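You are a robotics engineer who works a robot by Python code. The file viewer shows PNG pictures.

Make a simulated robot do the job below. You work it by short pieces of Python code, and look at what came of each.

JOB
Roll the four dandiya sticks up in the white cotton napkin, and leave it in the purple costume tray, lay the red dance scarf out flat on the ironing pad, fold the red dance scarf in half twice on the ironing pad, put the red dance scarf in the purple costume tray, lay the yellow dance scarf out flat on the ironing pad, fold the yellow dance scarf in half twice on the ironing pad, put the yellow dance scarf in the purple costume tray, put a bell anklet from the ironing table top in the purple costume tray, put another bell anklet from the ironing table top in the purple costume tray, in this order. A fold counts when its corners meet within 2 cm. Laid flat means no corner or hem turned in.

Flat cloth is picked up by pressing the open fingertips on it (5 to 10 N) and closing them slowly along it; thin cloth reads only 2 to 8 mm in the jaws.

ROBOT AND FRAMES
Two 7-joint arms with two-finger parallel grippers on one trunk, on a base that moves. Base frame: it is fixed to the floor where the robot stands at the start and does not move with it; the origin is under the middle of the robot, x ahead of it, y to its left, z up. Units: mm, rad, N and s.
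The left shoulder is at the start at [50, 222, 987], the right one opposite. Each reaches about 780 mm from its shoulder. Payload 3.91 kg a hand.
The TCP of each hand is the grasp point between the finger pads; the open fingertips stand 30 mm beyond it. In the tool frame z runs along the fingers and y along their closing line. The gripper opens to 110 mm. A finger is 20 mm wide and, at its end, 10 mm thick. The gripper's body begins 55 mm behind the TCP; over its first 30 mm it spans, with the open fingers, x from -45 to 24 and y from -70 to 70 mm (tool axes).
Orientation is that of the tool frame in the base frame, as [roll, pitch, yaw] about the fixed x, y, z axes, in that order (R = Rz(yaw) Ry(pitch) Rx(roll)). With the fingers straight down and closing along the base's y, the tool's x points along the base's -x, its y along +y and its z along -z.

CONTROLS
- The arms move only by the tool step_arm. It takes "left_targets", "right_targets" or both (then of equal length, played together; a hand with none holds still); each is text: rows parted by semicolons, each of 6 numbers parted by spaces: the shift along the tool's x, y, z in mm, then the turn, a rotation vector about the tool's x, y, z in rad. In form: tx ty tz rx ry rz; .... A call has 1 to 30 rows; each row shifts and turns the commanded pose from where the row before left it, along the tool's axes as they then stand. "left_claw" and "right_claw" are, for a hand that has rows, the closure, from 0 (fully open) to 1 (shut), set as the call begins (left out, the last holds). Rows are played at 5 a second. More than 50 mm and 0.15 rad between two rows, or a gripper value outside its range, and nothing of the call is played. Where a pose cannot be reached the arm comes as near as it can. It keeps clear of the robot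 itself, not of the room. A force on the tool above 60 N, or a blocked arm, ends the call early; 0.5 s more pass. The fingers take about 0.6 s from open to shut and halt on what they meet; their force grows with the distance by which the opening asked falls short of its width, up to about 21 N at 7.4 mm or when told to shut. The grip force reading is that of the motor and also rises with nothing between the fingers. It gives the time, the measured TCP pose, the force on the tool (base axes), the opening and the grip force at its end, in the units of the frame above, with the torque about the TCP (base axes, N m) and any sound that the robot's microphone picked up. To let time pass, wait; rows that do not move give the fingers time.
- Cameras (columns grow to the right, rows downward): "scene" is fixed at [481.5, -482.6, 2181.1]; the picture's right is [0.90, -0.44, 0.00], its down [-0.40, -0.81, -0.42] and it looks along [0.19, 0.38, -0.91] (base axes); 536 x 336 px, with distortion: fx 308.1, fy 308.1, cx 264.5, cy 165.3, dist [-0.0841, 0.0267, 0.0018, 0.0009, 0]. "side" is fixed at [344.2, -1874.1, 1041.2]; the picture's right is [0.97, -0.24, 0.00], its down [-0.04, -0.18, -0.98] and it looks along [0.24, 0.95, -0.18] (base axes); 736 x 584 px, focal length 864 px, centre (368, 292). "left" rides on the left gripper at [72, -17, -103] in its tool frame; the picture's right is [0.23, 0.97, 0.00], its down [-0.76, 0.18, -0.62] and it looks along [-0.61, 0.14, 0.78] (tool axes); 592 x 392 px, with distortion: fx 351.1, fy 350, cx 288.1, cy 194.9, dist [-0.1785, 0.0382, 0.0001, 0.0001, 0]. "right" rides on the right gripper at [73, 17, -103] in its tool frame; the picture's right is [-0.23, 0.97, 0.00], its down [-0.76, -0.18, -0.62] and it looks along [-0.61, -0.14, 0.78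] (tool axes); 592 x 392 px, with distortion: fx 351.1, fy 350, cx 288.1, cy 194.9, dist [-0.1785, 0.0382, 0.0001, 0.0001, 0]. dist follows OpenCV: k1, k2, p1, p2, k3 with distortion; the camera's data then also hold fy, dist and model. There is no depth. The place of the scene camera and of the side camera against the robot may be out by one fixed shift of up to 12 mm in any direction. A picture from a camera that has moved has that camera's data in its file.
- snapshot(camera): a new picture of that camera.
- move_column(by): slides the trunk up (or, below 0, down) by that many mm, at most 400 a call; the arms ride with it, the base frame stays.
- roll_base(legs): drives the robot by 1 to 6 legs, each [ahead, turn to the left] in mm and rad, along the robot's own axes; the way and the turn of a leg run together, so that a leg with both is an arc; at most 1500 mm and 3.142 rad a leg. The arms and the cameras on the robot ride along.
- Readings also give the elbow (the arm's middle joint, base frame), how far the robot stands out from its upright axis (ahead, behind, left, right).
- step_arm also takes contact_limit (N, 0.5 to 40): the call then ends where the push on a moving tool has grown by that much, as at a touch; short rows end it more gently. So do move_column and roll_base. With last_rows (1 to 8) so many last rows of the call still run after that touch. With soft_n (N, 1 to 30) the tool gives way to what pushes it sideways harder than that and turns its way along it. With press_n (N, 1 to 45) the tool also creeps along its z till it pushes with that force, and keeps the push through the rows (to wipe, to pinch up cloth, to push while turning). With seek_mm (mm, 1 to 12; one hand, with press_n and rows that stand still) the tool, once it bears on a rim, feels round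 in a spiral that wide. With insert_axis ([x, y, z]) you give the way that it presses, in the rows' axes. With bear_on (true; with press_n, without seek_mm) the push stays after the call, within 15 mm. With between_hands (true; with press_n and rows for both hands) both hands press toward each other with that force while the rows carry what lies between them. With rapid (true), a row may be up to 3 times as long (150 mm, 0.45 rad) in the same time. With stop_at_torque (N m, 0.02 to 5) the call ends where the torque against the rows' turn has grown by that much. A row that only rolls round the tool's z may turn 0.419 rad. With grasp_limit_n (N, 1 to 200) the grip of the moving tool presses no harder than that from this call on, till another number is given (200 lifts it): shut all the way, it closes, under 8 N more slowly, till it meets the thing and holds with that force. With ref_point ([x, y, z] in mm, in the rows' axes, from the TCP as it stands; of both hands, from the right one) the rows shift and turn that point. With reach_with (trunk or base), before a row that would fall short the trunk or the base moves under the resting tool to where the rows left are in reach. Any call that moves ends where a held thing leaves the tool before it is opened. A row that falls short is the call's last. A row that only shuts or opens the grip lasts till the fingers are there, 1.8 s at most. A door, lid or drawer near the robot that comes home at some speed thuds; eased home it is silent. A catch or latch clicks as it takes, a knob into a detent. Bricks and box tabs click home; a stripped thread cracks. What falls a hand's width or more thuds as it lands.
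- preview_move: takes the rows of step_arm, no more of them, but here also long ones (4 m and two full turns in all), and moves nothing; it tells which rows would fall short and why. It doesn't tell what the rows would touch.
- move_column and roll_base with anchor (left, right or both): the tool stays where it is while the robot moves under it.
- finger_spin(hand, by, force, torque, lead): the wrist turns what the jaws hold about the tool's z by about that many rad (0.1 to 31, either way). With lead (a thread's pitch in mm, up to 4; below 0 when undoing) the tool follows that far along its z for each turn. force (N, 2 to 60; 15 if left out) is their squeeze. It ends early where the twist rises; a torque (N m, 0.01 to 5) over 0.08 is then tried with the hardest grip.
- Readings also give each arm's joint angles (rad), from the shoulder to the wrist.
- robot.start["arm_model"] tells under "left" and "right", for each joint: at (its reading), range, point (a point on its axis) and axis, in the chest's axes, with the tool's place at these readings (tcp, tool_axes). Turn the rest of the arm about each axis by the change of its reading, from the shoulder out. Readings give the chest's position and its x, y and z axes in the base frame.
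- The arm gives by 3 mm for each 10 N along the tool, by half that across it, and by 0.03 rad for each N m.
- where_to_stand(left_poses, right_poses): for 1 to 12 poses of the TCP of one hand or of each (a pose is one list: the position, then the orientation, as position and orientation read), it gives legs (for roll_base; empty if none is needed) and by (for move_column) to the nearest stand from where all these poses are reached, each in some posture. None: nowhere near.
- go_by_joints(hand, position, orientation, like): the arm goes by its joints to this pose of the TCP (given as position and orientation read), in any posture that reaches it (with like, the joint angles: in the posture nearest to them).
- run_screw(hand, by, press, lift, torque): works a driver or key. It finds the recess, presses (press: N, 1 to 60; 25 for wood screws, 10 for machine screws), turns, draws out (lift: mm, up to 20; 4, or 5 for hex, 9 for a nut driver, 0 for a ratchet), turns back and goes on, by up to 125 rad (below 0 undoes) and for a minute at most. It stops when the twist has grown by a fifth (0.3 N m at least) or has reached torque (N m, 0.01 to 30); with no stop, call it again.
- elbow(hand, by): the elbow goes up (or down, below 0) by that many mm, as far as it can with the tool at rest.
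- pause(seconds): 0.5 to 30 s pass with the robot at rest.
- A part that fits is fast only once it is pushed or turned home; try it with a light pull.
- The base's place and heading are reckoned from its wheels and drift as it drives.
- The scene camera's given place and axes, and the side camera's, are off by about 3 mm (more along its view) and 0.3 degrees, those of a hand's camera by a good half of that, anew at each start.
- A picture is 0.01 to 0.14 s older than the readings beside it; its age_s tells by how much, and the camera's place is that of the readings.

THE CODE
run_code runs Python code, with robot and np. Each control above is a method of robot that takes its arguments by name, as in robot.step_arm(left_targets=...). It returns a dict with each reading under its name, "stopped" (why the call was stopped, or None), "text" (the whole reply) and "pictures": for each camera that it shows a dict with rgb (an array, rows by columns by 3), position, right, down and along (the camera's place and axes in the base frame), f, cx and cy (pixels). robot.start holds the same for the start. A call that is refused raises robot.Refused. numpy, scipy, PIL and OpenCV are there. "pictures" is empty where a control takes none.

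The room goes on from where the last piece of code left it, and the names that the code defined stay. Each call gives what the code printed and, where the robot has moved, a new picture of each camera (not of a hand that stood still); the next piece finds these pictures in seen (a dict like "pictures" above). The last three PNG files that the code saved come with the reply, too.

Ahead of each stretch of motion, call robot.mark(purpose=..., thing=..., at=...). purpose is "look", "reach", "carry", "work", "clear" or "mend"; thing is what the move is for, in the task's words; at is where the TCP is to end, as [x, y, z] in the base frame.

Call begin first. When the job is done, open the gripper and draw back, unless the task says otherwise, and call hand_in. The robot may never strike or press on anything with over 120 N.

Request:
begin()

```text
The code runs in /workdir/runs/start0.
time: 0.0
left_position: [369.5, 423.9, 1132.0]
left_orientation: [3.138, 0.0, 3.14]
left_force: [0.0, 0.0, 0.0]
left_moment: [0.0, 0.0, 0.0]
left_width: 110.0
left_grip_force: 0.0
left_joint angles: [-0.134, 2.466, 0.278, 1.21, 2.41, -1.887, -0.024]
left_elbow: [101.0, 404.0, 1218.0]
right_position: [340.8, 15.8, 1184.2]
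right_orientation: [-3.14, 0.002, 3.142]
right_force: [0.0, 0.0, 0.0]
right_moment: [0.0, 0.0, 0.0]
right_width: 110.0
right_grip_force: 0.0
right_joint angles: [2.827, -0.113, -2.272, 0.948, -0.18, 1.899, -2.337]
right_elbow: [153.0, -173.0, 1263.0]
trunk travel left (down, up): [-229.0, 253.0]
robot x, y, heading: [2.3, 1.5, 0.006]
stands out: [410.0, 290.0, 490.0, 290.0]
chest position: [0.0, 0.0, 987.4]
chest axes: [[1.0, 0.0, 0.0], [0.0, 1.0, 0.0], [0.0, 0.0, 1.0]]
at 0 s; pictures: scene, right, left, side
```

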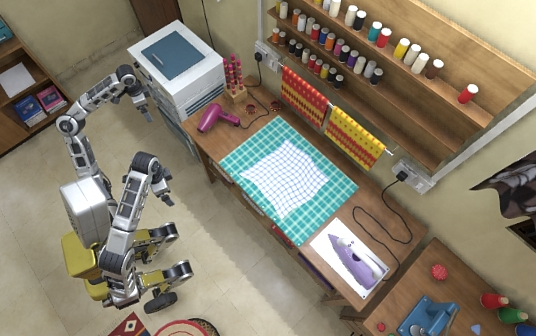

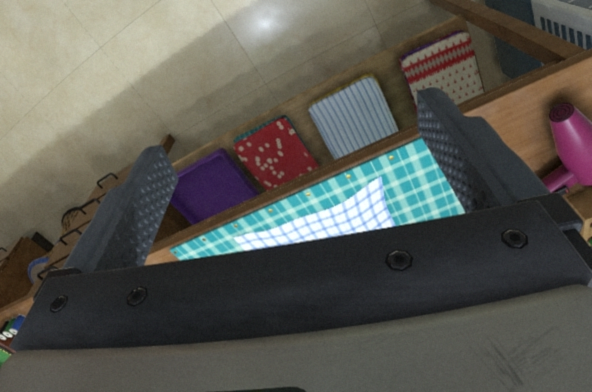

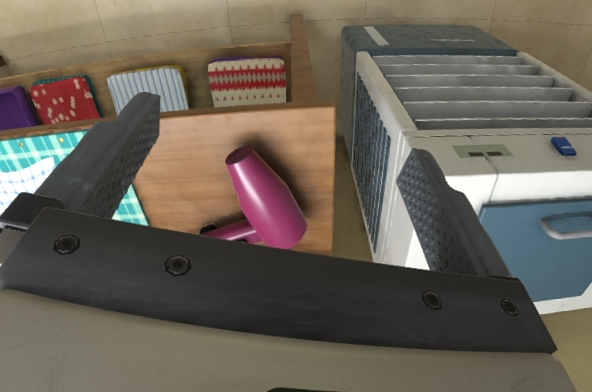

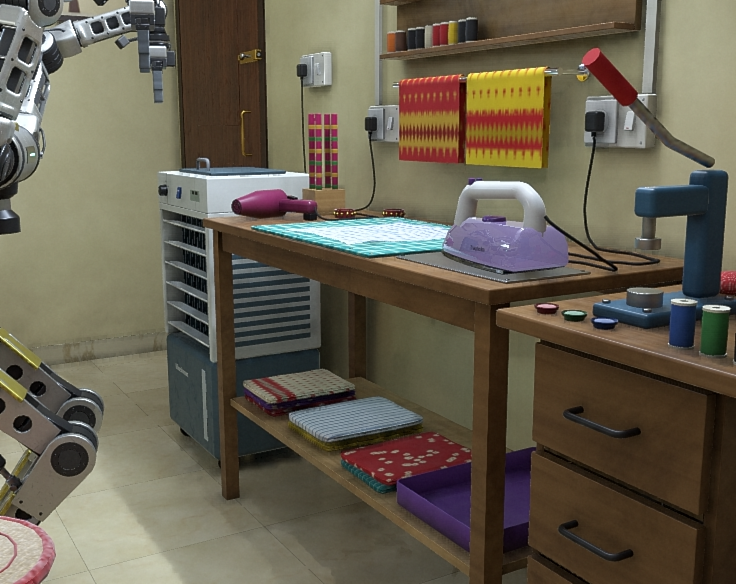

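```python
import cv2, os, json
from PIL import Image
print(os.getcwd())
st=robot.start
print(st.keys())
for k,v in st['pictures'].items():
    print(k,{a:(b if a!='rgb' else b.shape) for a,b in v.items()})
print(json.dumps(st['arm_model'],default=str,indent=0).replace('\n',' '))
P0=st['pictures']
def up(rgb,box,s,name):
    x0,y0,x1,y1=box
    im=cv2.resize(np.ascontiguousarray(rgb[y0:y1,x0:x1]),None,fx=s,fy=s,interpolation=cv2.INTER_CUBIC)
    Image.fromarray(im).save(name)
up(P0['scene']['rgb'],(160,30,440,336),4,'a.png')
up(P0['side']['rgb'],(190,50,620,310),3,'b.png')
up(P0['side']['rgb'],(200,300,620,584),3,'c.png')
```

```text
/workdir/runs/start0
dict_keys(['stopped', 'text', 'time', 'left_position', 'left_orientation', 'left_force', 'left_moment', 'left_width', 'left_grip_force', 'left_joint angles', 'left_elbow', 'right_position', 'right_orientation', 'right_force', 'right_moment', 'right_width', 'right_grip_force', 'right_joint angles', 'right_elbow', 'trunk travel left (down, up)', 'robot x, y, heading', 'stands out', 'chest position', 'chest axes', 'pictures', 'arm_model'])
scene {'position': array([ 481.5, -482.6, 2181.1]), 'right': array([ 0.8966, -0.4428,  0.    ]), 'down': array([-0.401 , -0.812 , -0.4241]), 'along': array([ 0.1878,  0.3803, -0.9056]), 'f': 308.1, 'cx': 264.5, 'cy': 165.3, 'fy': 308.1, 'dist': array([-0.0841,  0.0267,  0.0018,  0.0009,  0.    ]), 'model': 'radial', 'age_s': 0.028, 'rgb': (336, 536, 3)}
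right {'position': array([ 267.7,   32.9, 1287.9]), 'right': array([ 0.2275,  0.9738, -0.0026]), 'down': array([ 0.7611, -0.1761,  0.6243]), 'along': array([ 0.6075, -0.144 , -0.7812]), 'f': 351.1, 'cx': 288.1, 'cy': 194.9, 'fy': 350.0, 'dist': array([-1.785e-01,  3.820e-02,  1.000e-04,  1.000e-04,  0.000e+00]), 'model': 'radial', 'age_s': 0.046, 'rgb': (392, 592, 3)}
left {'position': array([ 298. ,  406.9, 1234.9]), 'right': array([-0.2257,  0.9742,  0.0025]), 'down': array([0.7624, 0.1751, 0.6231]), 'along': array([ 0.6065,  0.1425, -0.7822]), 'f': 351.1, 'cx': 288.1, 'cy': 194.9, 'fy': 350.0, 'dist': array([-1.785e-01,  3.820e-02,  1.000e-04,  1.000e-04,  0.000e+00]), 'model': 'radial', 'age_s': 0.029, 'rgb': (392, 592, 3)}
side {'position': array([  344.2, -1874.1,  1041.2]), 'right': array([ 0.9701, -0.2429,  0.    ]), 'down': array([-0.0449, -0.1793, -0.9828]), 'along': array([ 0.2387,  0.9533, -0.1848]), 'f': 864.4, 'cx': 368.0, 'cy': 292.0, 'age_s': 0.023, 'rgb': (584, 736, 3)}
{ "left": { "at": [ -0.13509, 2.46598, 0.27768, 1.20986, 2.40943, -1.88705, -0.02461 ], "range": [ [ -1.15192, 2.96706 ], [ -0.40143, 2.56563 ], [ -2.56563, 2.56563 ], [ 0.03491, 2.51327 ], [ -2.86234, 2.86234 ], [ -2.00713, 2.00713 ], [ -3.00197, 3.00197 ] ], "point": [ [ 50.0, 157.8, 0.0 ], [ 50.0, 222.2, 0.0 ], [ 59.4, 278.1, 69.0 ], [ 100.8, 404.1, 230.9 ], [ 183.4, 419.2, 273.7 ], [ 369.5, 423.3, 334.6 ], [ 369.5, 423.5, 279.6 ] ], "axis": [ [ 0.0, -1.0, 0.0 ], [ 0.9909, 0.0, -0.1347 ], [ -0.1051, -0.6254, -0.7732 ], [ 0.1906, 0.7504, -0.6329 ], [ -0.9502, -0.0208, -0.3108 ], [ 0.023, -0.9997, -0.0033 ], [ 0.0002, -0.0033, 1.0 ] ], "slides": [ false, false, false, false, false, false, false ], "tcp": [ 369.5, 423.9, 144.6 ], "tool_axes": [ [ -1.0, 0.0017, 0.0002 ], [ 0.0017, 1.0, 0.0033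 ], [ -0.0002, 0.0033, -1.0 ] ] }, "right": { "at": [ 2.82674, -0.11362, -2.27312, 0.94754, -0.17907, 1.89927, -2.33734 ], "range": [ [ -1.15192, 2.96706 ], [ -0.40143, 2.56563 ], [ -2.56563, 2.56563 ], [ 0.03491, 2.51327 ], [ -2.86234, 2.86234 ], [ -2.00713, 2.00713 ], [ -3.00197, 3.00197 ] ], "point": [ [ 50.0, -157.8, 0.0 ], [ 50.0, -222.2, 0.0 ], [ 77.5, -212.1, 84.3 ], [ 153.3, -173.3, 275.5 ], [ 212.0, -117.5, 323.8 ], [ 340.6, 16.1, 386.9 ], [ 340.6, 16.0, 331.9 ] ], "axis": [ [ 0.0, -1.0, 0.0 ], [ 0.9508, 0.0, -0.3097 ], [ 0.3077, 0.1134, 0.9447 ], [ -0.7485, 0.6418, 0.1668 ], [ 0.6565, 0.6821, 0.3221 ], [ -0.72, 0.694, -0.0019 ], [ 0.0011, -0.0017, -1.0 ] ], "slides": [ false, false, false, false, false, false, false ], "tcp": [ 340.8, 15.8, 196.9 ], "tool_axes": [ [ -1.0, 0.0004, -0.0011 ], [ 0.0004, 1.0, -0.0017 ], [ 0.0011, -0.0017, -1.0 ] ] } }
at 0 s; pictures: a.png, b.png, c.png
```

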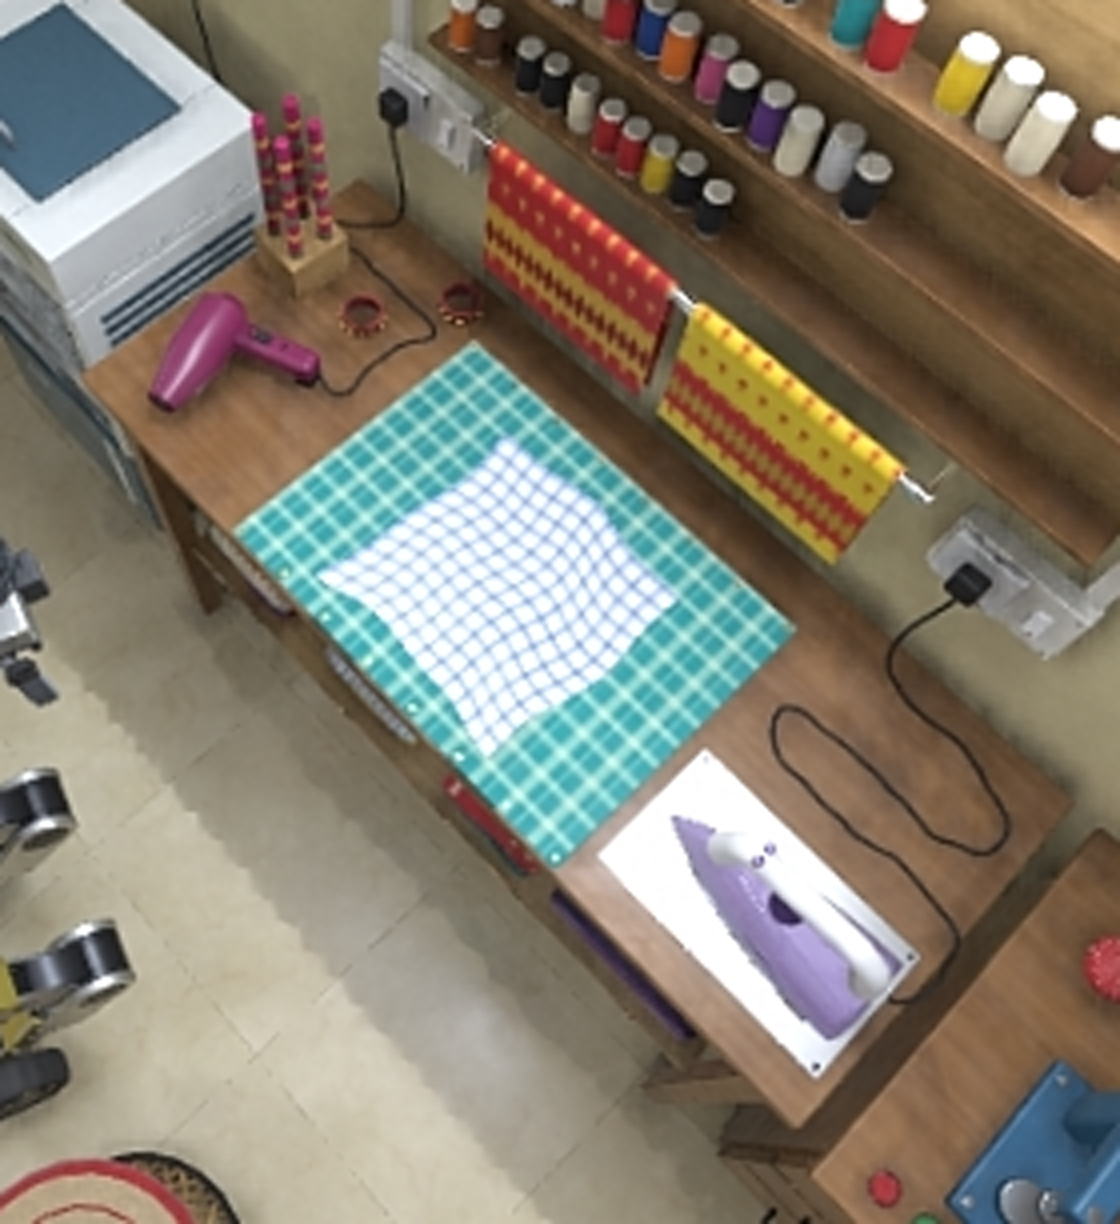

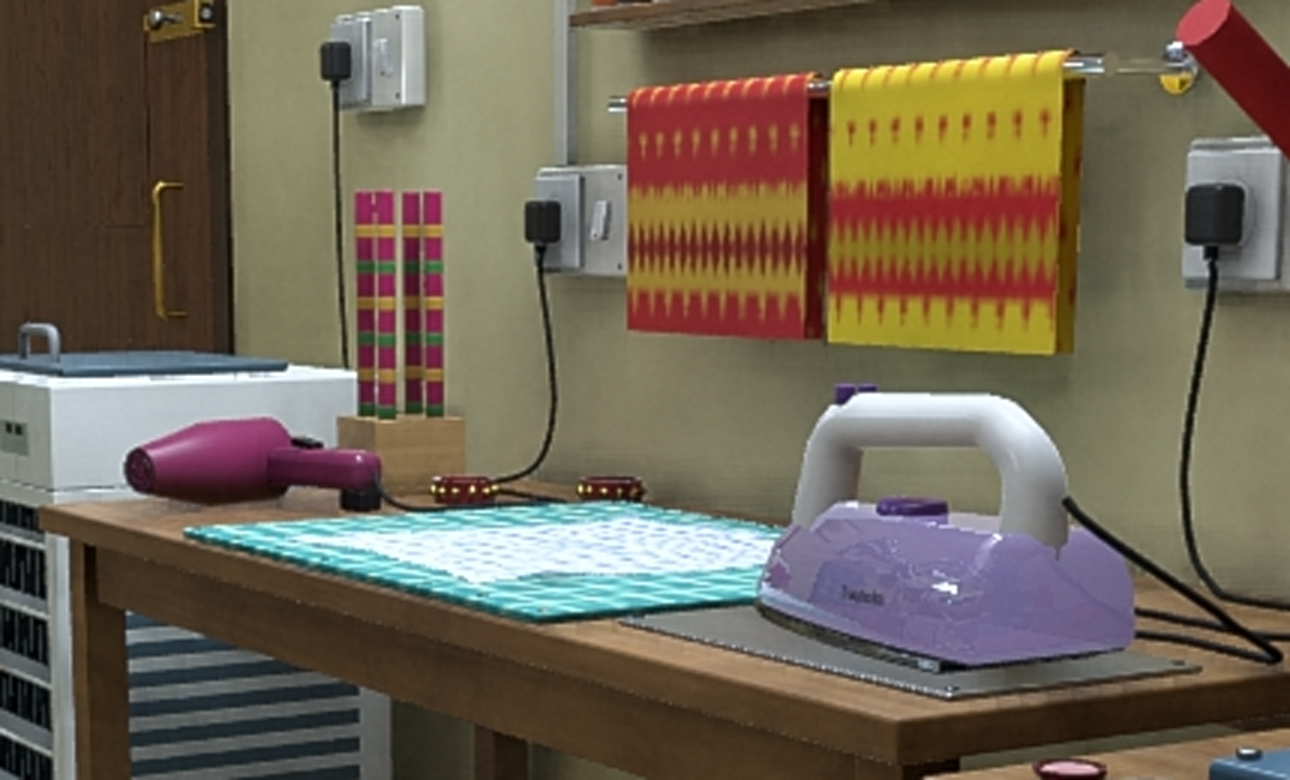

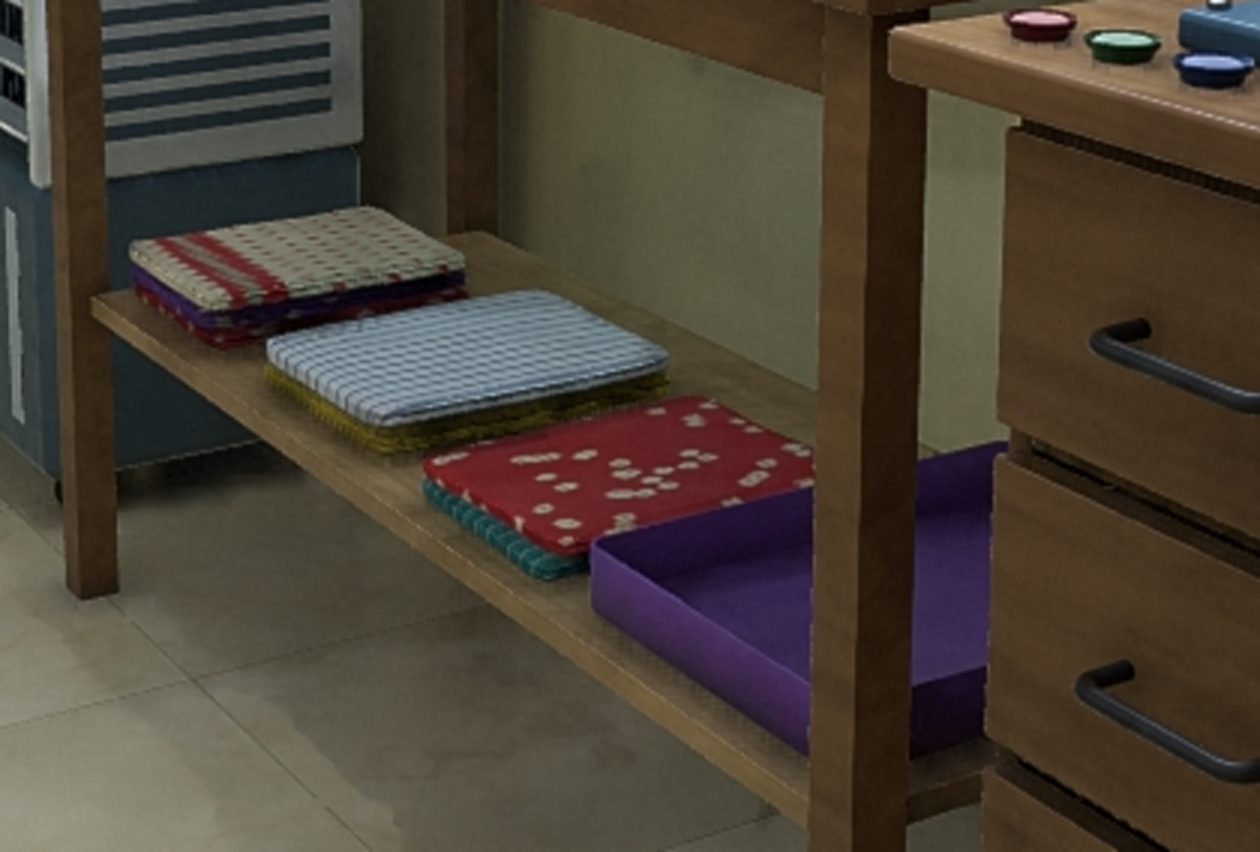

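```python
from scipy.spatial.transform import Rotation as Rot
np.set_printoptions(precision=1,suppress=True,linewidth=150)
def KD(c):
    K=np.array([[c['f'],0,c['cx']],[0,c.get('fy',c['f']),c['cy']],[0,0,1.]])
    D=np.array(c.get('dist',np.zeros(5)),float)
    return K,D
def RC(c):
    R=np.array([c['right'],c['down'],c['along']],float)
    U,S,Vt=np.linalg.svd(R); return U@Vt
def ray(c,uv):
    K,D=KD(c)
    p=cv2.undistortPointsIter(np.array([[uv]],float),K,D,None,None,(cv2.TERM_CRITERIA_COUNT|cv2.TERM_CRITERIA_EPS,50,1e-9))[0,0]
    d=RC(c).T@np.array([p[0],p[1],1.]); return np.array(c['position'],float),d/np.linalg.norm(d)
def onz(c,uv,z):
    o,d=ray(c,uv); return o+d*(z-o[2])/d[2]
def onax(c,uv,ax,val):
    o,d=ray(c,uv); return o+d*(val-o[ax])/d[ax]
def proj(c,P):
    K,D=KD(c); P=np.atleast_2d(np.array(P,float))
    Q=(P-np.array(c['position']))@RC(c).T
    x=Q[:,0]/Q[:,2];y=Q[:,1]/Q[:,2];r2=x*x+y*y
    f=1+D[0]*r2+D[1]*r2**2+D[4]*r2**3
    xd=x*f+2*D[2]*x*y+D[3]*(r2+2*x*x); yd=y*f+D[2]*(r2+2*y*y)+2*D[3]*x*y
    uv=np.stack([K[0,0]*xd+K[0,2],K[1,1]*yd+K[1,2]],1)
    uv[Q[:,2]<=0]=-1e4
    return uv
def tri(*obs):
    A=np.zeros((3,3));b=np.zeros(3);rs=[]
    for c,uv in obs:
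        o,d=ray(c,uv);M=np.eye(3)-np.outer(d,d);A+=M;b+=M@o;rs.append((o,M))
    p=np.linalg.solve(A,b)
    return p,[round(float(np.linalg.norm(M@(p-o))),1) for o,M in rs]
def ortho(c,z,xr,yr,s=1.5,name=None,grid=50):
    # picture up = +x, left = +y
    xs=np.arange(xr[1],xr[0],-1/s);ys=np.arange(yr[1],yr[0],-1/s)
    X,Y=np.meshgrid(xs,ys,indexing='ij')
    uv=proj(c,np.stack([X.ravel(),Y.ravel(),np.full(X.size,z)],1)).reshape(X.shape+(2,)).astype(np.float32)
    im=cv2.remap(c['rgb'],uv[...,0],uv[...,1],cv2.INTER_CUBIC)
    if grid:
        for x in np.arange(np.ceil(xr[0]/grid)*grid,xr[1],grid):
            r=int((xr[1]-x)*s); cv2.line(im,(0,r),(12,r),(255,255,0),1); cv2.putText(im,str(int(x)),(12,r+4),0,0.4,(255,255,0),1)
            for y in np.arange(np.ceil(yr[0]/grid)*grid,yr[1],grid):
                cv2.drawMarker(im,(int((yr[1]-y)*s),r),(0,0,0),cv2.MARKER_CROSS,5,1)
        for y in np.arange(np.ceil(yr[0]/grid)*grid,yr[1],grid):
            q=int((yr[1]-y)*s); cv2.line(im,(q,0),(q,12),(255,255,0),1); cv2.putText(im,str(int(y)),(q-12,24),0,0.4,(255,255,0),1)
    if name: Image.fromarray(im).save(name)
    return im
S=P0['scene'];D_=P0['side']
sa=lambda u,v:(160+(u+.5)/4-.5,30+(v+.5)/4-.5)
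sb=lambda u,v:(190+(u+.5)/3-.5,50+(v+.5)/3-.5)
sc=lambda u,v:(200+(u+.5)/3-.5,300+(v+.5)/3-.5)
for n,a,b in [('table FL',(83,375),(40,507)),('table FR',(800,1128),(897,722)),('pad FL',(236,530),(184,529)),('pad FR',(556,868),(545,619)),('pad BL',(474,340),(603,502)),
 ('plate FL',(598,853),(620,621)),('plate FR',(817,1078),(950,696)),('plate BR',(918,957),(1201,666)),
 ('red TL',(497,143),(630,90)),('red TR',(676,285),(810,74)),('red BL',(486,268),(628,329)),('red BR',(640,396),(806,339)),
 ('yel TL',(700,303),(834,70)),('yel TR',(903,466),(1068,52)),('yel BL',(658,410),(828,341)),('yel BR',(836,566),(1056,354)),
 ('ank1',(362,312),(464,479)),('ank2',(460,299),(611,479)),
 ('st1',(260,120),(366,192)),('st2',(282,143),(384,192)),('st3',(291,101),(412,192)),('st4',(314,124),(433,192)),
 ('napFR',(487,757),(472,583)),('napFL',(318,577),(305,535))]:
    print(n,*tri((S,sa(*a)),(D_,sb(*b))))
```

```text
table FL [477.  516.  802.4] [2.2, 2.2]
table FR [ 828.1 -674.7  801.8] [4.0, 4.0]
pad FL [572.4 207.7 812.6] [2.6, 2.6]
pad FR [ 731.6 -328.1  808.8] [5.9, 5.9]
pad BL [959.6 327.  813.9] [2.4, 2.4]
plate FL [ 780.  -333.9  806.8] [4.3, 4.3]
plate FR [ 869.6 -641.7  807.4] [4.8, 4.8]
plate BR [1037.8 -590.7  807.3] [6.9, 6.9]
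red TL [ 980.4  335.1 1167.3] [1.4, 1.4]
red TR [1054.5   87.  1167.2] [1.1, 1.1]
red BL [975.1 325.5 963.6] [3.4, 3.4]
red BR [1051.2   83.7  962.7] [4.0, 4.0]
yel TL [1063.4   56.6 1168.6] [0.6, 0.6]
yel TR [1140.7 -187.7 1166.4] [1.8, 1.8]
yel BL [1060.4   58.5  962. ] [3.9, 3.9]
yel BR [1133.5 -198.   961.7] [3.4, 3.4]
ank1 [848.7 424.6 827. ] [4.6, 4.6]
ank2 [975.9 385.2 827.4] [4.8, 4.8]
st1 [ 787.9  559.6 1084.3] [3.2, 3.2]
st2 [ 796.8  515.  1083.5] [2.8, 2.8]
st3 [ 833.4  570.9 1084.5] [3.6, 3.6]
st4 [ 843.7  525.2 1083.7] [3.9, 3.9]
napFR [ 719.2 -183.8  813.6] [4.4, 4.4]
napFL [645.1 102.2 816.8] [10.9, 10.9]
at 0 s; pictures: none, as the robot has not moved
```

```python
TH=0.288
RT=Rot.from_euler('z',TH).as_matrix()   # table->base
def toT(p): return np.array(p,float)@RT
def toB(p): return np.array(p,float)@RT.T
def camT(c):
    d=dict(c)
    for k in ['position','right','down','along']: d[k]=toT(c[k])
    return d
S=camT(P0['scene']);D_=camT(P0['side']);L0=camT(P0['left']);R0=camT(P0['right'])
for n,a,b in [('table FL',(83,375),(40,507)),('table FR',(800,1128),(897,722)),('pad FL',(236,530),(184,529)),('pad FR',(556,868),(545,619)),('pad BL',(474,340),(603,502)),
 ('red TL',(497,143),(630,90)),('red TR',(676,285),(810,74)),('red BL',(486,268),(628,329)),('red BR',(640,396),(806,339)),
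 ('yel TL',(700,303),(834,70)),('yel TR',(903,466),(1068,52)),('yel BL',(658,410),(828,341)),('yel BR',(836,566),(1056,354)),
 ('ank1',(362,312),(464,479)),('ank2',(460,299),(611,479)),
 ('st1',(260,120),(366,192)),('st2',(282,143),(384,192)),('st3',(291,101),(412,192)),('st4',(314,124),(433,192)),('rail L',(472,128),(612,104)),('rail R',(930,497),(1110,66))]:
    print(n,*tri((S,sa(*a)),(D_,sb(*b))))
print('tray FL top',*tri((D_,sc(594,541)),(R0,(222,149)),(S,sa(553,895))))
print('tray FL top',*tri((D_,sc(594,541)),(L0,(22,87))))
print('shelf FL',*tri((D_,sc(92,298)),(L0,(290,42))))
print('table FL',*tri((L0,(335,107)),(S,sa(83,375))),*tri((L0,(335,107)),(D_,sb(40,507))))
ortho(S,810,(550,1150),(-900,400),s=1.1,name='a.png')
up(R0['rgb'],(130,10,500,270),3,'b.png')
```

```text
table FL [603.9 359.3 802.4] [2.2, 2.2]
table FR [ 602.3 -882.1  801.8] [4.0, 4.0]
pad FL [607.8  36.6 812.6] [2.6, 2.6]
pad FR [ 608.3 -522.4  808.8] [5.9, 5.9]
pad BL [1013.    41.   813.9] [2.4, 2.4]
red TL [1035.2   42.8 1167.3] [1.4, 1.4]
red TR [1035.8 -216.1 1167.2] [1.1, 1.1]
red BL [1027.4   35.1  963.6] [3.4, 3.4]
red BR [1031.6 -218.3  962.7] [4.0, 4.0]
yel TL [1035.6 -247.8 1168.6] [0.6, 0.6]
yel TR [1040.4 -504.  1166.4] [1.8, 1.8]
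yel BL [1033.3 -245.1  962. ] [3.9, 3.9]
yel BR [1030.6 -511.8  961.7] [3.4, 3.4]
ank1 [934.4 166.1 827. ] [4.6, 4.6]
ank2 [1045.1   92.2  827.4] [4.8, 4.8]
st1 [ 914.4  312.8 1084.3] [3.2, 3.2]
st2 [ 910.2  267.5 1083.5] [2.8, 2.8]
st3 [ 961.3  310.7 1084.5] [3.6, 3.6]
st4 [ 958.1  263.9 1083.7] [3.9, 3.9]
rail L [1039.7   83.  1157. ] [3.6, 3.6]
rail R [1042.4 -542.1 1154.5] [3.1, 3.1]
tray FL top [ 667.9 -516.   344.9] [12.9, 11.7, 2.0]
tray FL top [ 678.1 -498.   335.3] [14.3, 14.3]
shelf FL [641.2 297.4 300.4] [3.9, 3.9]
table FL [599.9 357.4 805. ] [1.5, 1.5] [602.7 356.5 801.6] [2.6, 2.6]
at 0 s; pictures: a.png, b.png
```

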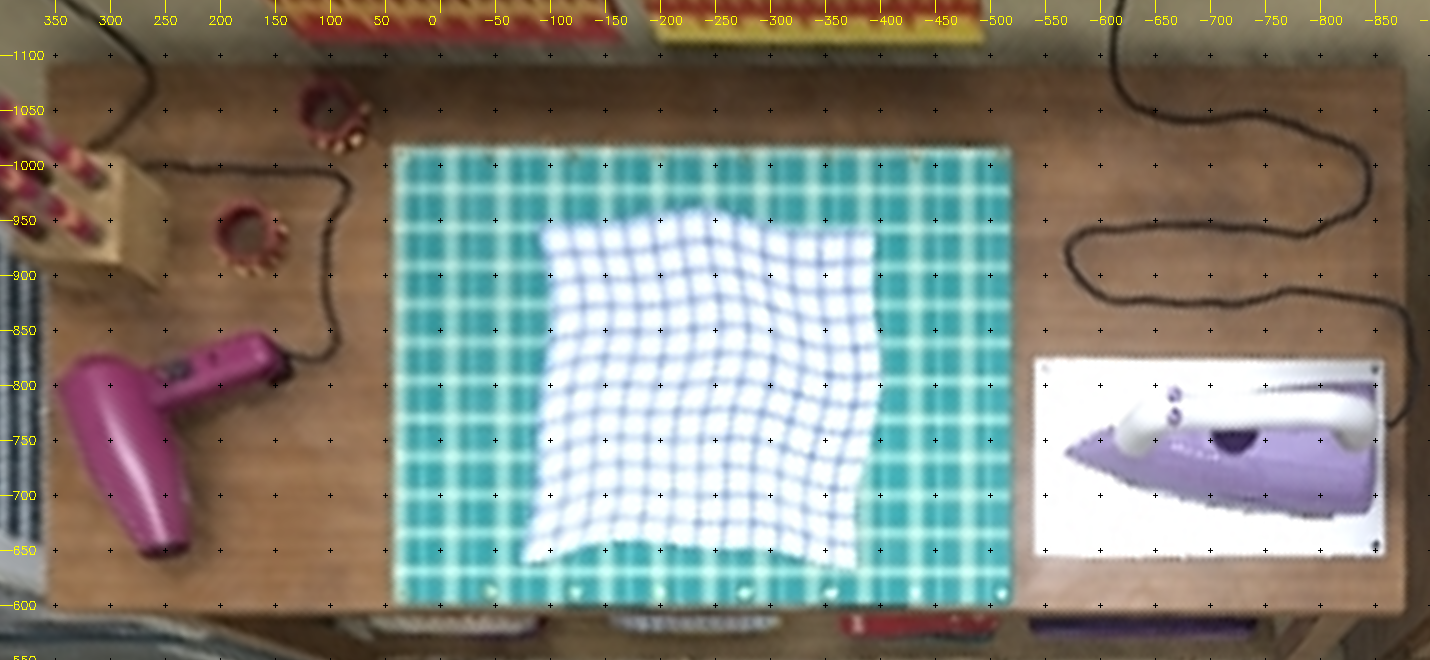

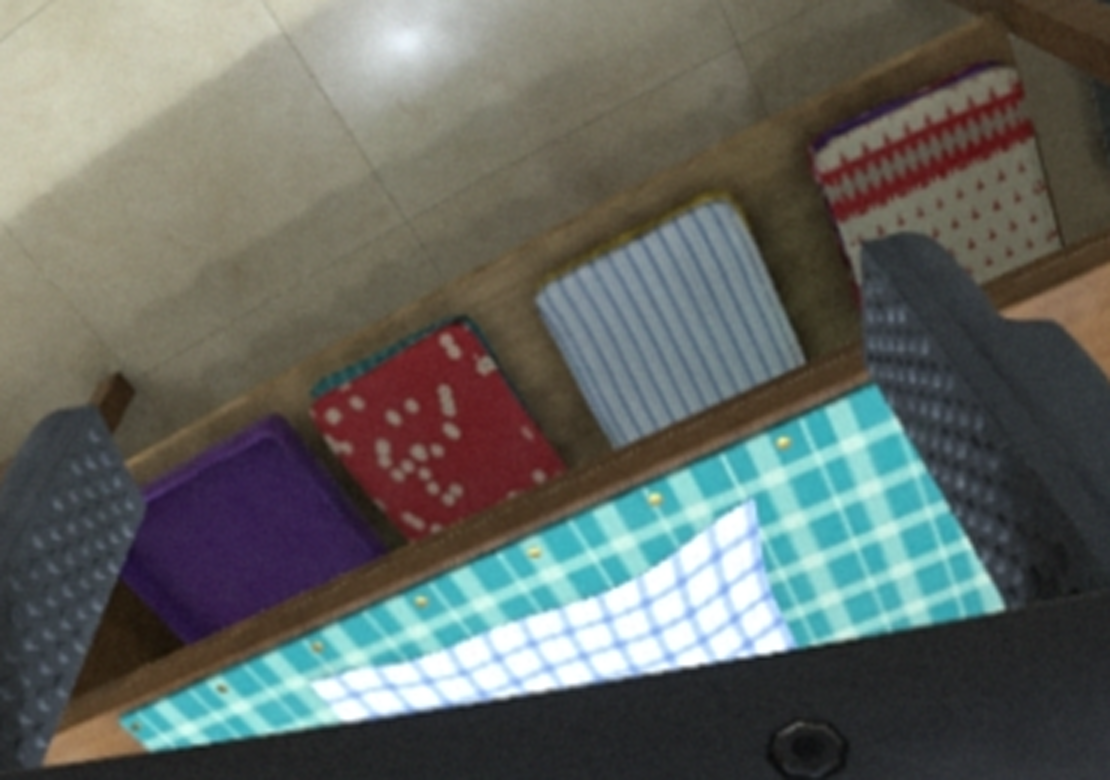

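```python
up(P0['scene']['rgb'],(40,50,230,336),4,'a.png')
up(P0['side']['rgb'],(0,0,260,584),2,'b.png')
for z in (340,350,360):
    print(z,'side FL',onz(D_,sc(594,541),z),'BL',onz(D_,sc(1000,443),z),'| R0 FL',onz(R0,(130+275/3,10+416/3),z),'| scene',onz(S,sa(553,895),z),onz(S,sa(690,1035),z),'L0',onz(L0,(22,87),z))
print('shelf',onz(D_,sc(92,298),300),onz(D_,sc(478,231),300),onz(D_,sc(808,825),300))
print('apron',onax(D_,sb(97,603),0,640),onax(D_,sb(880,830),0,640), onax(D_,(474,330),0,640))
print('wall shelf',tri((S,sa(428,38)),(D_,sb(572,15))))
print('block',tri((S,sa(297,268)),(D_,sb(376,422))),tri((S,sa(256,232)),(D_,sb(338,416))),tri((S,sa(347,233)),(D_,sb(465,418))))
print('cooler',tri((S,sa(62,275)),(D_,sb(50,378))),tri((S,sa(252,112)),(D_,sb(357,371))))
```

```text
340 side FL [ 692.8 -497.4  340. ] BL [1053.2 -496.6  340. ] | R0 FL [ 657.  -511.1  340. ] | scene [ 667.1 -516.8  340. ] [ 670.2 -786.1  340. ] L0 [ 662.9 -483.6  340. ]
350 side FL [ 680.  -517.3  350. ] BL [1035.3 -516.5  350. ] | R0 FL [ 652.9 -506.2  350. ] | scene [ 665.2 -517.2  350. ] [ 668.3 -785.1  350. ] L0 [ 659.9 -474.8  350. ]
360 side FL [ 667.3 -537.3  360. ] BL [1017.4 -536.5  360. ] | R0 FL [ 648.8 -501.3  360. ] | scene [ 663.4 -517.7  360. ] [ 666.5 -784.   360. ] L0 [ 657. -466.  360.]
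shelf [646.3 300.2 300. ] [1067.4  309.8  300. ] [ 631.7 -818.7  300. ]
apron [640.  312.  717.6] [ 640.  -829.1  732.3] [ 640.  -806.1  721.7]
wall shelf (array([1040.1,  153.8, 1237.3]), [4.8, 4.8])
block (array([893.5, 251.4, 875.4]), [0.8, 0.8]) (array([893.3, 334. , 876. ]), [2.4, 2.4]) (array([982.6, 249. , 875.7]), [3.8, 3.8])
cooler (array([646.8, 426.2, 914.4]), [2.2, 2.2]) (array([998.7, 480.5, 910.5]), [7.4, 7.4])
at 0 s; pictures: a.png, b.png
```

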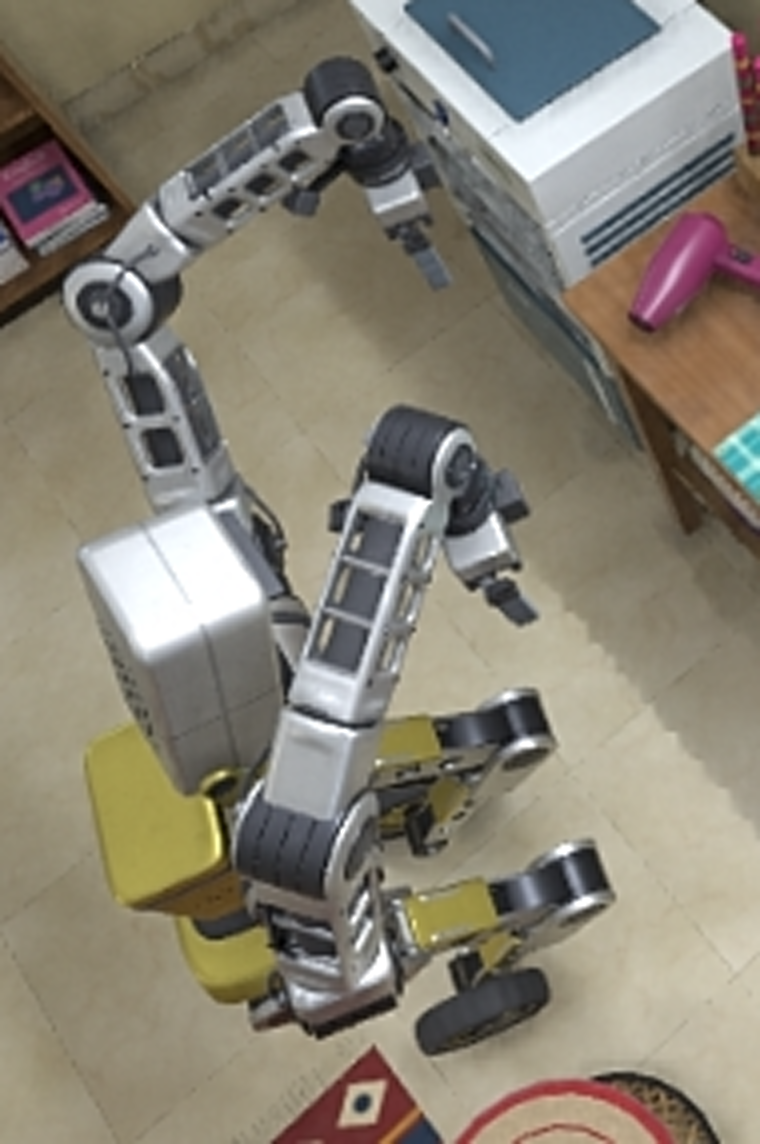

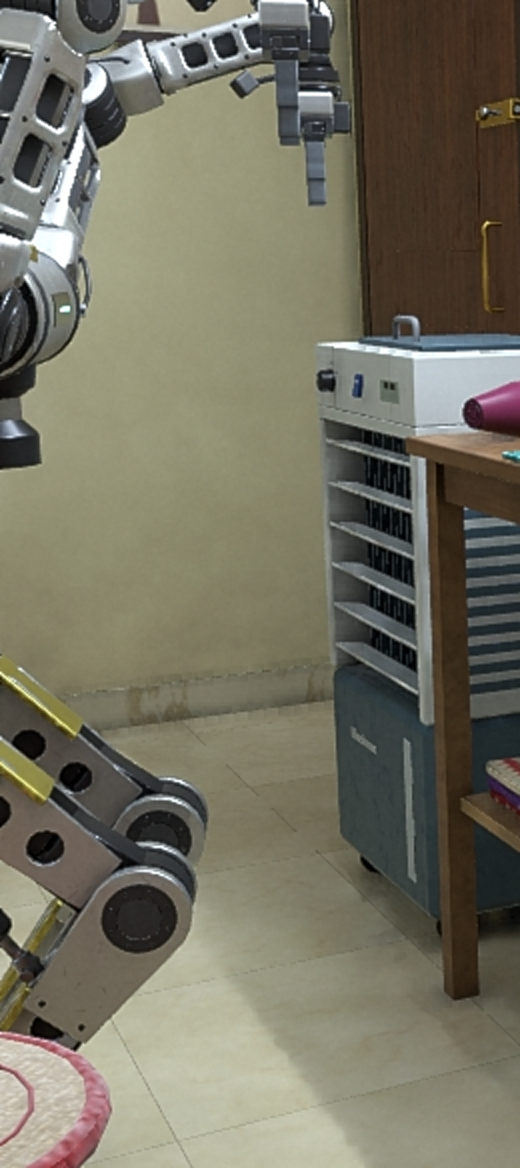

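```python
Sb=P0['scene'];Db=P0['side']
s2=lambda u,v:(40+(u+.5)/4-.5,50+(v+.5)/4-.5)
d2=lambda u,v:((u+.5)/2-.5,(v+.5)/2-.5)
print('R knee',tri((Sb,s2(580,905)),(Db,d2(140,917))), 'front',onax(Db,d2(195,910),1,-150))
print('L knee',tri((Sb,s2(525,755)),(Db,d2(160,830))))
print('wheel',onz(Sb,s2(420,1035),100),onz(Sb,s2(548,985),100))
print('belly thing',onax(Db,d2(40,460),1,0))
for z in (350,400,450):
    print(z,'stool',onz(S,s2(570,1080),z),onz(S,s2(680,1140),z),onz(S,s2(460,1140),z),'side',onz(D_,d2(110,1100),z),onz(D_,d2(0,1035),z))
print('right table', tri((S,sa(812,1168)),(D_,(497,311))))
# joints/tool: hand camera parts
print('cam',tri((Sb,s2(305,200)),(Db,d2(243,83))))
for z in (400,450,500):
  for pitch in (0,0.5,0.9):
    R=Rot.from_euler('z',TH)*Rot.from_euler('y',-pitch)*Rot.from_euler('xyz',[np.pi,0,np.pi])
    r=robot.where_to_stand(right_poses=[list(toB([780,-650,z]))+list(R.as_euler('xyz'))])
    print(z,pitch,r['text'].replace('\n',' | ')[:300])
```

```text
R knee (array([ 159.1, -143.7,  396.8]), [4.6, 4.6]) front [ 216.8 -150.   400.8]
L knee (array([162.9,  82.3, 412.9]), [4.6, 4.6])
wheel [-199.5 -162.5  100. ] [  10.3 -179.5  100. ]
belly thing [ 82.    0.  840.3]
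350 stool [ -48.  -343.7  350. ] [  16.9 -501.1  350. ] [-204.3 -303.7  350. ] side [  28.5 -472.7  350. ] [ -32.5 -293.5  350. ]
400 stool [ -37.8 -350.7  400. ] [  25.3 -503.8  400. ] [-189.9 -311.8  400. ] side [  11.8 -575.6  400. ] [ -44.8 -409.3  400. ]
450 stool [ -27.7 -357.7  450. ] [  33.7 -506.5  450. ] [-175.4 -319.9  450. ] side [  -4.9 -678.5  450. ] [ -57.  -525.1  450. ]
right table (array([ 587.1, -921.1,  778.6]), [4.4, 4.4])
cam (array([ 290.4,  403.9, 1253.8]), [0.4, 0.4])
400 0 legs: [[0.0, -0.38], [403.9, 0.0], [0.0, 0.904]] | by: -200.0
400 0.5 legs: [[0.0, -0.38], [403.9, 0.0], [0.0, 0.38]] | by: -200.0
400 0.9 legs: [[0.0, -0.38], [403.9, 0.0], [0.0, 0.38]] | by: -200.0
450 0 legs: [[0.0, -0.38], [403.9, 0.0], [0.0, 0.642]] | by: -200.0
450 0.5 legs: [[0.0, -0.38], [403.9, 0.0], [0.0, 0.38]] | by: -200.0
450 0.9 legs: [[0.0, -0.38], [403.9, 0.0], [0.0, 0.38]] | by: -200.0
500 0 legs: [[0.0, -0.38], [403.9, 0.0], [0.0, 0.642]] | by: -200.0
500 0.5 legs: [[0.0, -0.38], [403.9, 0.0], [0.0, 0.38]] | by: -200.0
500 0.9 legs: [[0.0, -0.38], [403.9, 0.0], [0.0, 0.38]] | by: -100.0
at 0 s; pictures: scene, side
```

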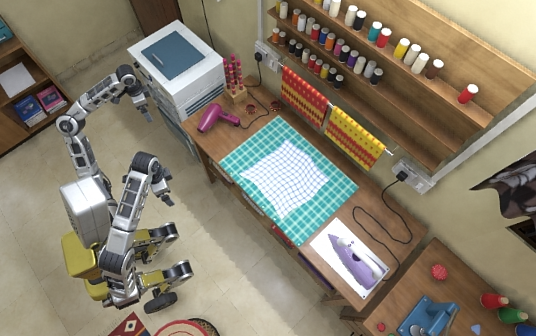

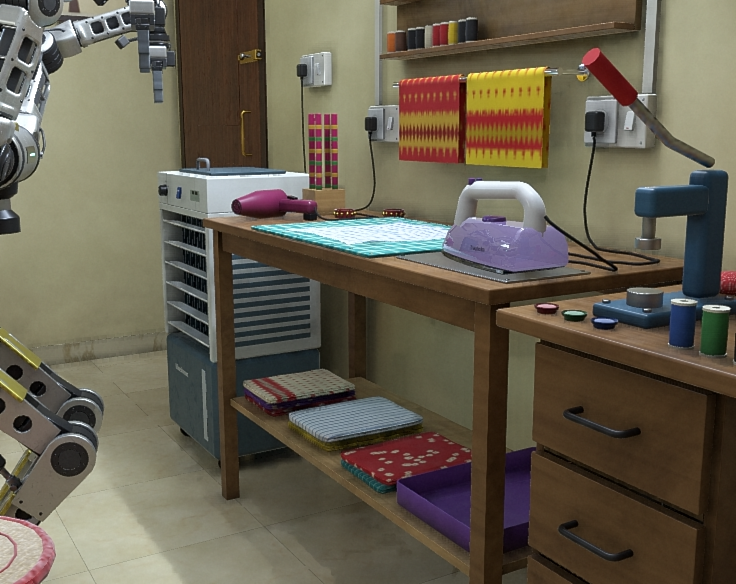

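```python
from scipy.optimize import least_squares
AM=st['arm_model']
def rotm(a,t):
    a=a/np.linalg.norm(a);K=np.array([[0,-a[2],a[1]],[a[2],0,-a[0]],[-a[1],a[0],0]])
    return np.eye(3)+np.sin(t)*K+(1-np.cos(t))*K@K
MOD={h:dict(q0=np.array(AM[h]['at']),rng=np.array(AM[h]['range']),pt=np.array(AM[h]['point']),ax=np.array(AM[h]['axis']),tcp=np.array(AM[h]['tcp']),R=np.array(AM[h]['tool_axes']).T) for h in('left','right')}
def fk(h,q):
    m=MOD[h];R=np.eye(3);t=np.zeros(3);pts=[];axs=[]
    for i in range(7):
        pts.append(R@m['pt'][i]+t);axs.append(R@m['ax'][i])
        Ri=rotm(m['ax'][i],q[i]-m['q0'][i]);ti=m['pt'][i]-Ri@m['pt'][i]
        t=R@ti+t;R=R@Ri
    return R@m['tcp']+t,R@m['R'],np.array(pts),np.array(axs)
for h in MOD:
    p,R,pts,axs=fk(h,np.zeros(7));print(h,p,'\n',np.round(R,2),'\n',pts,'\n',np.round(axs,2))
im=P0['scene']['rgb']
up(im,(120,290,260,336),8,'a.png')
up(P0['side']['rgb'],(370,0,680,190),4,'b.png')
ortho(S,380,(-400,300),(-800,200),s=0.8,name='c.png',grid=100)
```

```text
left [  50.1  222.1 -775.6] 
 [[-1.  0.  0.]
 [ 0.  1. -0.]
 [-0. -0. -1.]] 
 [[  50.   157.8    0. ]
 [  50.   222.2    0. ]
 [  50.   222.1  -89.3]
 [  70.   222.1 -297.6]
 [  50.   222.2 -389.7]
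 [  50.   222.2 -585.6]
 [  50.   222.2 -640.6]] 
 [[ 0. -1.  0.]
 [ 1.  0. -0.]
 [ 0.  0.  1.]
 [-0. -1.  0.]
 [ 0.  0.  1.]
 [-0. -1.  0.]
 [-0.  0.  1.]]
right [  50.  -222.2 -775.6] 
 [[-1. -0. -0.]
 [-0.  1.  0.]
 [ 0.  0. -1.]] 
 [[  50.  -157.8    0. ]
 [  50.  -222.2    0. ]
 [  50.  -222.2  -89.2]
 [  69.9 -222.3 -297.6]
 [  49.9 -222.2 -389.8]
 [  49.9 -222.2 -585.6]
 [  50.  -222.2 -640.6]] 
 [[ 0. -1.  0.]
 [-1.  0.  0.]
 [-0.  0. -1.]
 [-0. -1. -0.]
 [ 0. -0. -1.]
 [ 0. -1. -0.]
 [-0.  0. -1.]]
at 0 s; pictures: a.png, b.png, c.png
```

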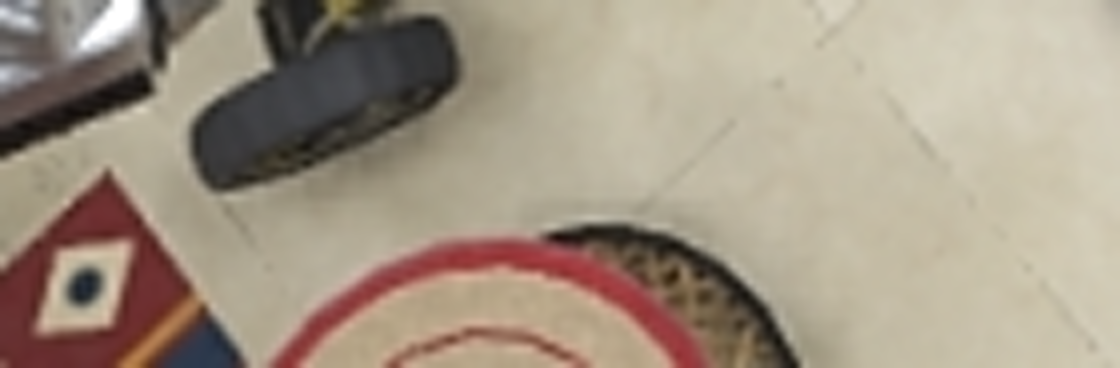

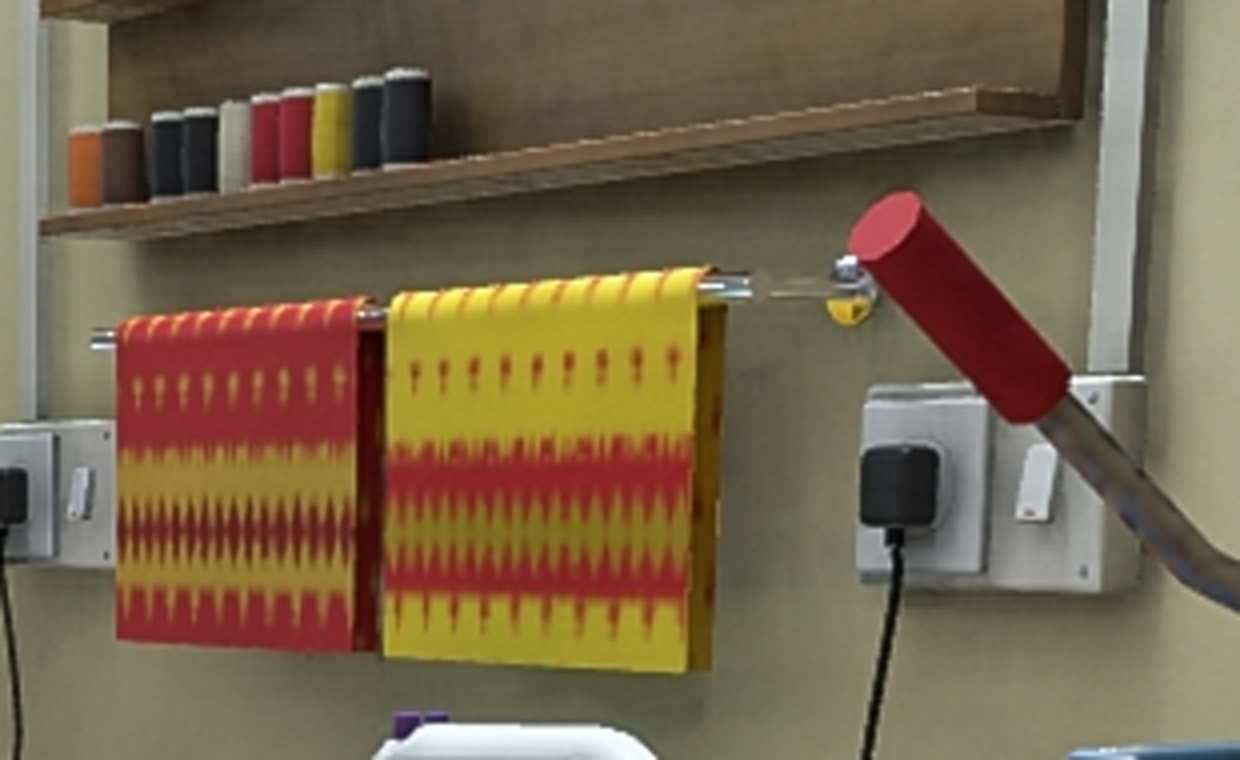

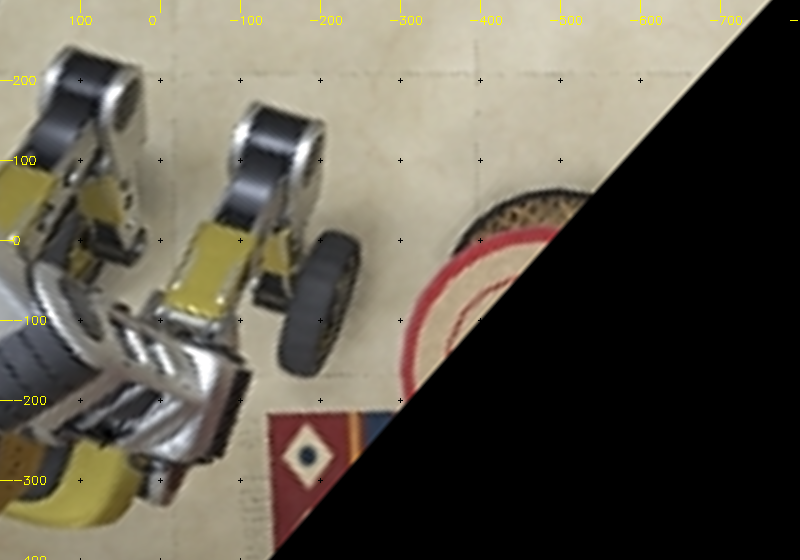

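```python
def unit(v): v=np.array(v,float); return v/np.linalg.norm(v)
def frame(z,x):
    z=unit(z);x=np.array(x,float);x=unit(x-z*(x@z));return np.array([x,np.cross(z,x),z]).T
def swivel(h,pts):
    s,e,w=pts[1],pts[3],pts[5];n=unit(w-s);d=np.array([0,0,-1.]);d=unit(d-n*(d@n));o=np.cross(d,n)
    if h=='left': o=-o
    if (o[1]>0)!=(h=='left'): o=-o
    ee=e-s;return np.arctan2(ee@o,ee@d)
def ik(h,p,R,q,sw=None,it=60,wq=0.0):
    q=np.array(q,float);rng=MOD[h]['rng']
    for i in range(it):
        pp,RR,pts,axs=fk(h,q)
        e=np.r_[(p-pp)/300,Rot.from_matrix(R@RR.T).as_rotvec()]
        J=np.vstack([np.cross(axs,pp-pts).T/300,axs.T])
        if sw is not None:
            s0=swivel(h,pts);g=np.zeros(7)
            for k in range(4):
                q2=q.copy();q2[k]+=1e-4;g[k]=(swivel(h,fk(h,q2)[2])-s0)/1e-4
            J=np.vstack([J,0.3*g]);e=np.r_[e,0.3*((sw-s0+np.pi)%(2*np.pi)-np.pi)]
        if np.linalg.norm(e)<1e-4:break
        dq=J.T@np.linalg.solve(J@J.T+1e-3*np.eye(len(e)),e)
        dq*=min(1,0.4/np.abs(dq).max())
        q=np.clip(q+dq,rng[:,0],rng[:,1])
    pp,RR,pts,axs=fk(h,q)
    return q,np.linalg.norm(p-pp)+300*np.linalg.norm(Rot.from_matrix(R@RR.T).as_rotvec()),pts
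def study(h,p,R,ch,sws=(0.5,1.0,1.5),name=''):
    p=np.array(p,float)-ch
    for sw in sws:
        out=[]
        sols=[]
        for q5,q6 in ((0,-1),(2,1),(-2,1),(1.5,-1),(-1.5,-1)):
          for q7 in (-2,2):
            q,e,pts=ik(h,p,R,[0.6,0.6,0,1.3,q5,q6,q7],sw,it=40)
            if e<2 and abs(swivel(h,pts)-sw)<0.05 and not any(np.abs(q-s).max()<0.1 for s in sols): sols.append(q);el=pts[3]+ch
        print(name,h,'sw',sw,[np.round(s,2).tolist() for s in sols],'elbow',el if sols else None)
def tilt(phi,side):  # phi>0: hand leans away from robot; camera outboard
    return frame([-np.sin(phi),0,-np.cos(phi)],[0,side,0])
ch=np.array([315,-240,1120.])
study('left',(895,262,1010),frame([0.85,0.25,-0.35],[0,0,-1]),ch,name='stick camdown')
study('left',(895,262,1010),frame([0.85,0.25,-0.35],[0,0,1]),ch,name='stick camup')
study('left',(780,-200,845),frame([0,-0.35,-0.93],[0,1,0]),ch,name='lay')
for phi in (-0.8,0,0.8):
    study('left',(740,-165,840),tilt(phi,1),ch,name='roll%.1f'%phi)
```

```text
stick camdown left sw 0.5 [[0.47, 0.68, 0.17, 1.64, 0.44, -1.01, 0.16], [0.47, 0.68, 0.17, 1.64, -2.7, 1.01, -2.98]] elbow [485.3 172.7 924.5]
stick camdown left sw 1.0 [[0.47, 1.04, -0.18, 1.64, 0.53, -0.84, 0.57], [0.47, 1.04, -0.18, 1.64, -2.61, 0.84, -2.57]] elbow [451.7 237.2 991.7]
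stick camdown left sw 1.5 [[1.03, 1.34, -1.06, 1.64, 0.52, -0.65, 1.05], [1.03, 1.34, -1.06, 1.64, -2.62, 0.65, -2.1]] elbow [ 442.3  268.2 1085.2]
stick camup left sw 0.5 [[0.47, 0.68, 0.17, 1.64, 0.44, -1.01, -2.98], [0.47, 0.68, 0.17, 1.64, -2.7, 1.01, 0.16]] elbow [485.4 172.7 924.6]
stick camup left sw 1.0 [[0.47, 1.04, -0.18, 1.64, 0.53, -0.84, -2.57], [0.47, 1.04, -0.18, 1.64, -2.61, 0.84, 0.57]] elbow [451.8 237.1 991.7]
stick camup left sw 1.5 [[1.03, 1.34, -1.06, 1.64, 0.52, -0.65, -2.1], [1.03, 1.34, -1.06, 1.64, -2.62, 0.65, 1.05]] elbow [ 442.4  268.2 1085.2]
lay left sw 0.5 [[0.7, 0.17, -0.59, 1.58, 0.84, -1.81, -0.8], [0.7, 0.17, -0.59, 1.58, -2.3, 1.81, 2.34]] elbow [567.4  22.2 904.5]
lay left sw 1.0 [[0.96, 0.41, -1.03, 1.58, 1.21, -1.51, -0.61], [0.96, 0.41, -1.03, 1.58, -1.93, 1.51, 2.53]] elbow [599.9  85.8 968.1]
lay left sw 1.5 [[1.33, 0.51, -1.56, 1.58, 1.55, -1.15, -0.54], [1.33, 0.51, -1.56, 1.58, -1.6, 1.15, 2.6]] elbow [ 627.2  109.5 1056.7]
roll-0.8 left sw 0.5 [[0.32, 0.31, -0.85, 2.14, -0.17, -1.59, -0.7]] elbow [467.3  58.2 850.3]
roll-0.8 left sw 1.0 [[0.73, 0.52, -1.27, 2.14, 0.08, -1.62, -0.25]] elbow [547.2 113.9 924. ]
roll-0.8 left sw 1.5 [[1.23, 0.54, -1.79, 2.14, 0.31, -1.53, 0.18], [1.23, 0.54, -1.79, 2.14, -2.83, 1.53, -2.96]] elbow [ 613.4  118.4 1026.6]
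roll0.0 left sw 0.5 [] elbow None
roll0.0 left sw 1.0 [[0.95, 0.39, -1.08, 1.72, 1.02, -1.84, -0.46], [0.95, 0.39, -1.08, 1.72, -2.12, 1.84, 2.68]] elbow [600.   78.5 963.5]
roll0.0 left sw 1.5 [[1.35, 0.48, -1.59, 1.72, 1.36, -1.48, -0.32], [1.35, 0.48, -1.59, 1.72, -1.79, 1.48, 2.82]] elbow [ 631.8  101.  1059.1]
roll0.8 left sw 0.5 [] elbow None
roll0.8 left sw 1.0 [] elbow None
roll0.8 left sw 1.5 [[1.29, 0.14, -1.58, 0.83, 1.92, -1.96, -0.81], [1.29, 0.14, -1.58, 0.83, -1.22, 1.96, 2.33]] elbow [ 651.1    3.1 1038. ]
at 0 s; pictures: none, as the robot has not moved
```

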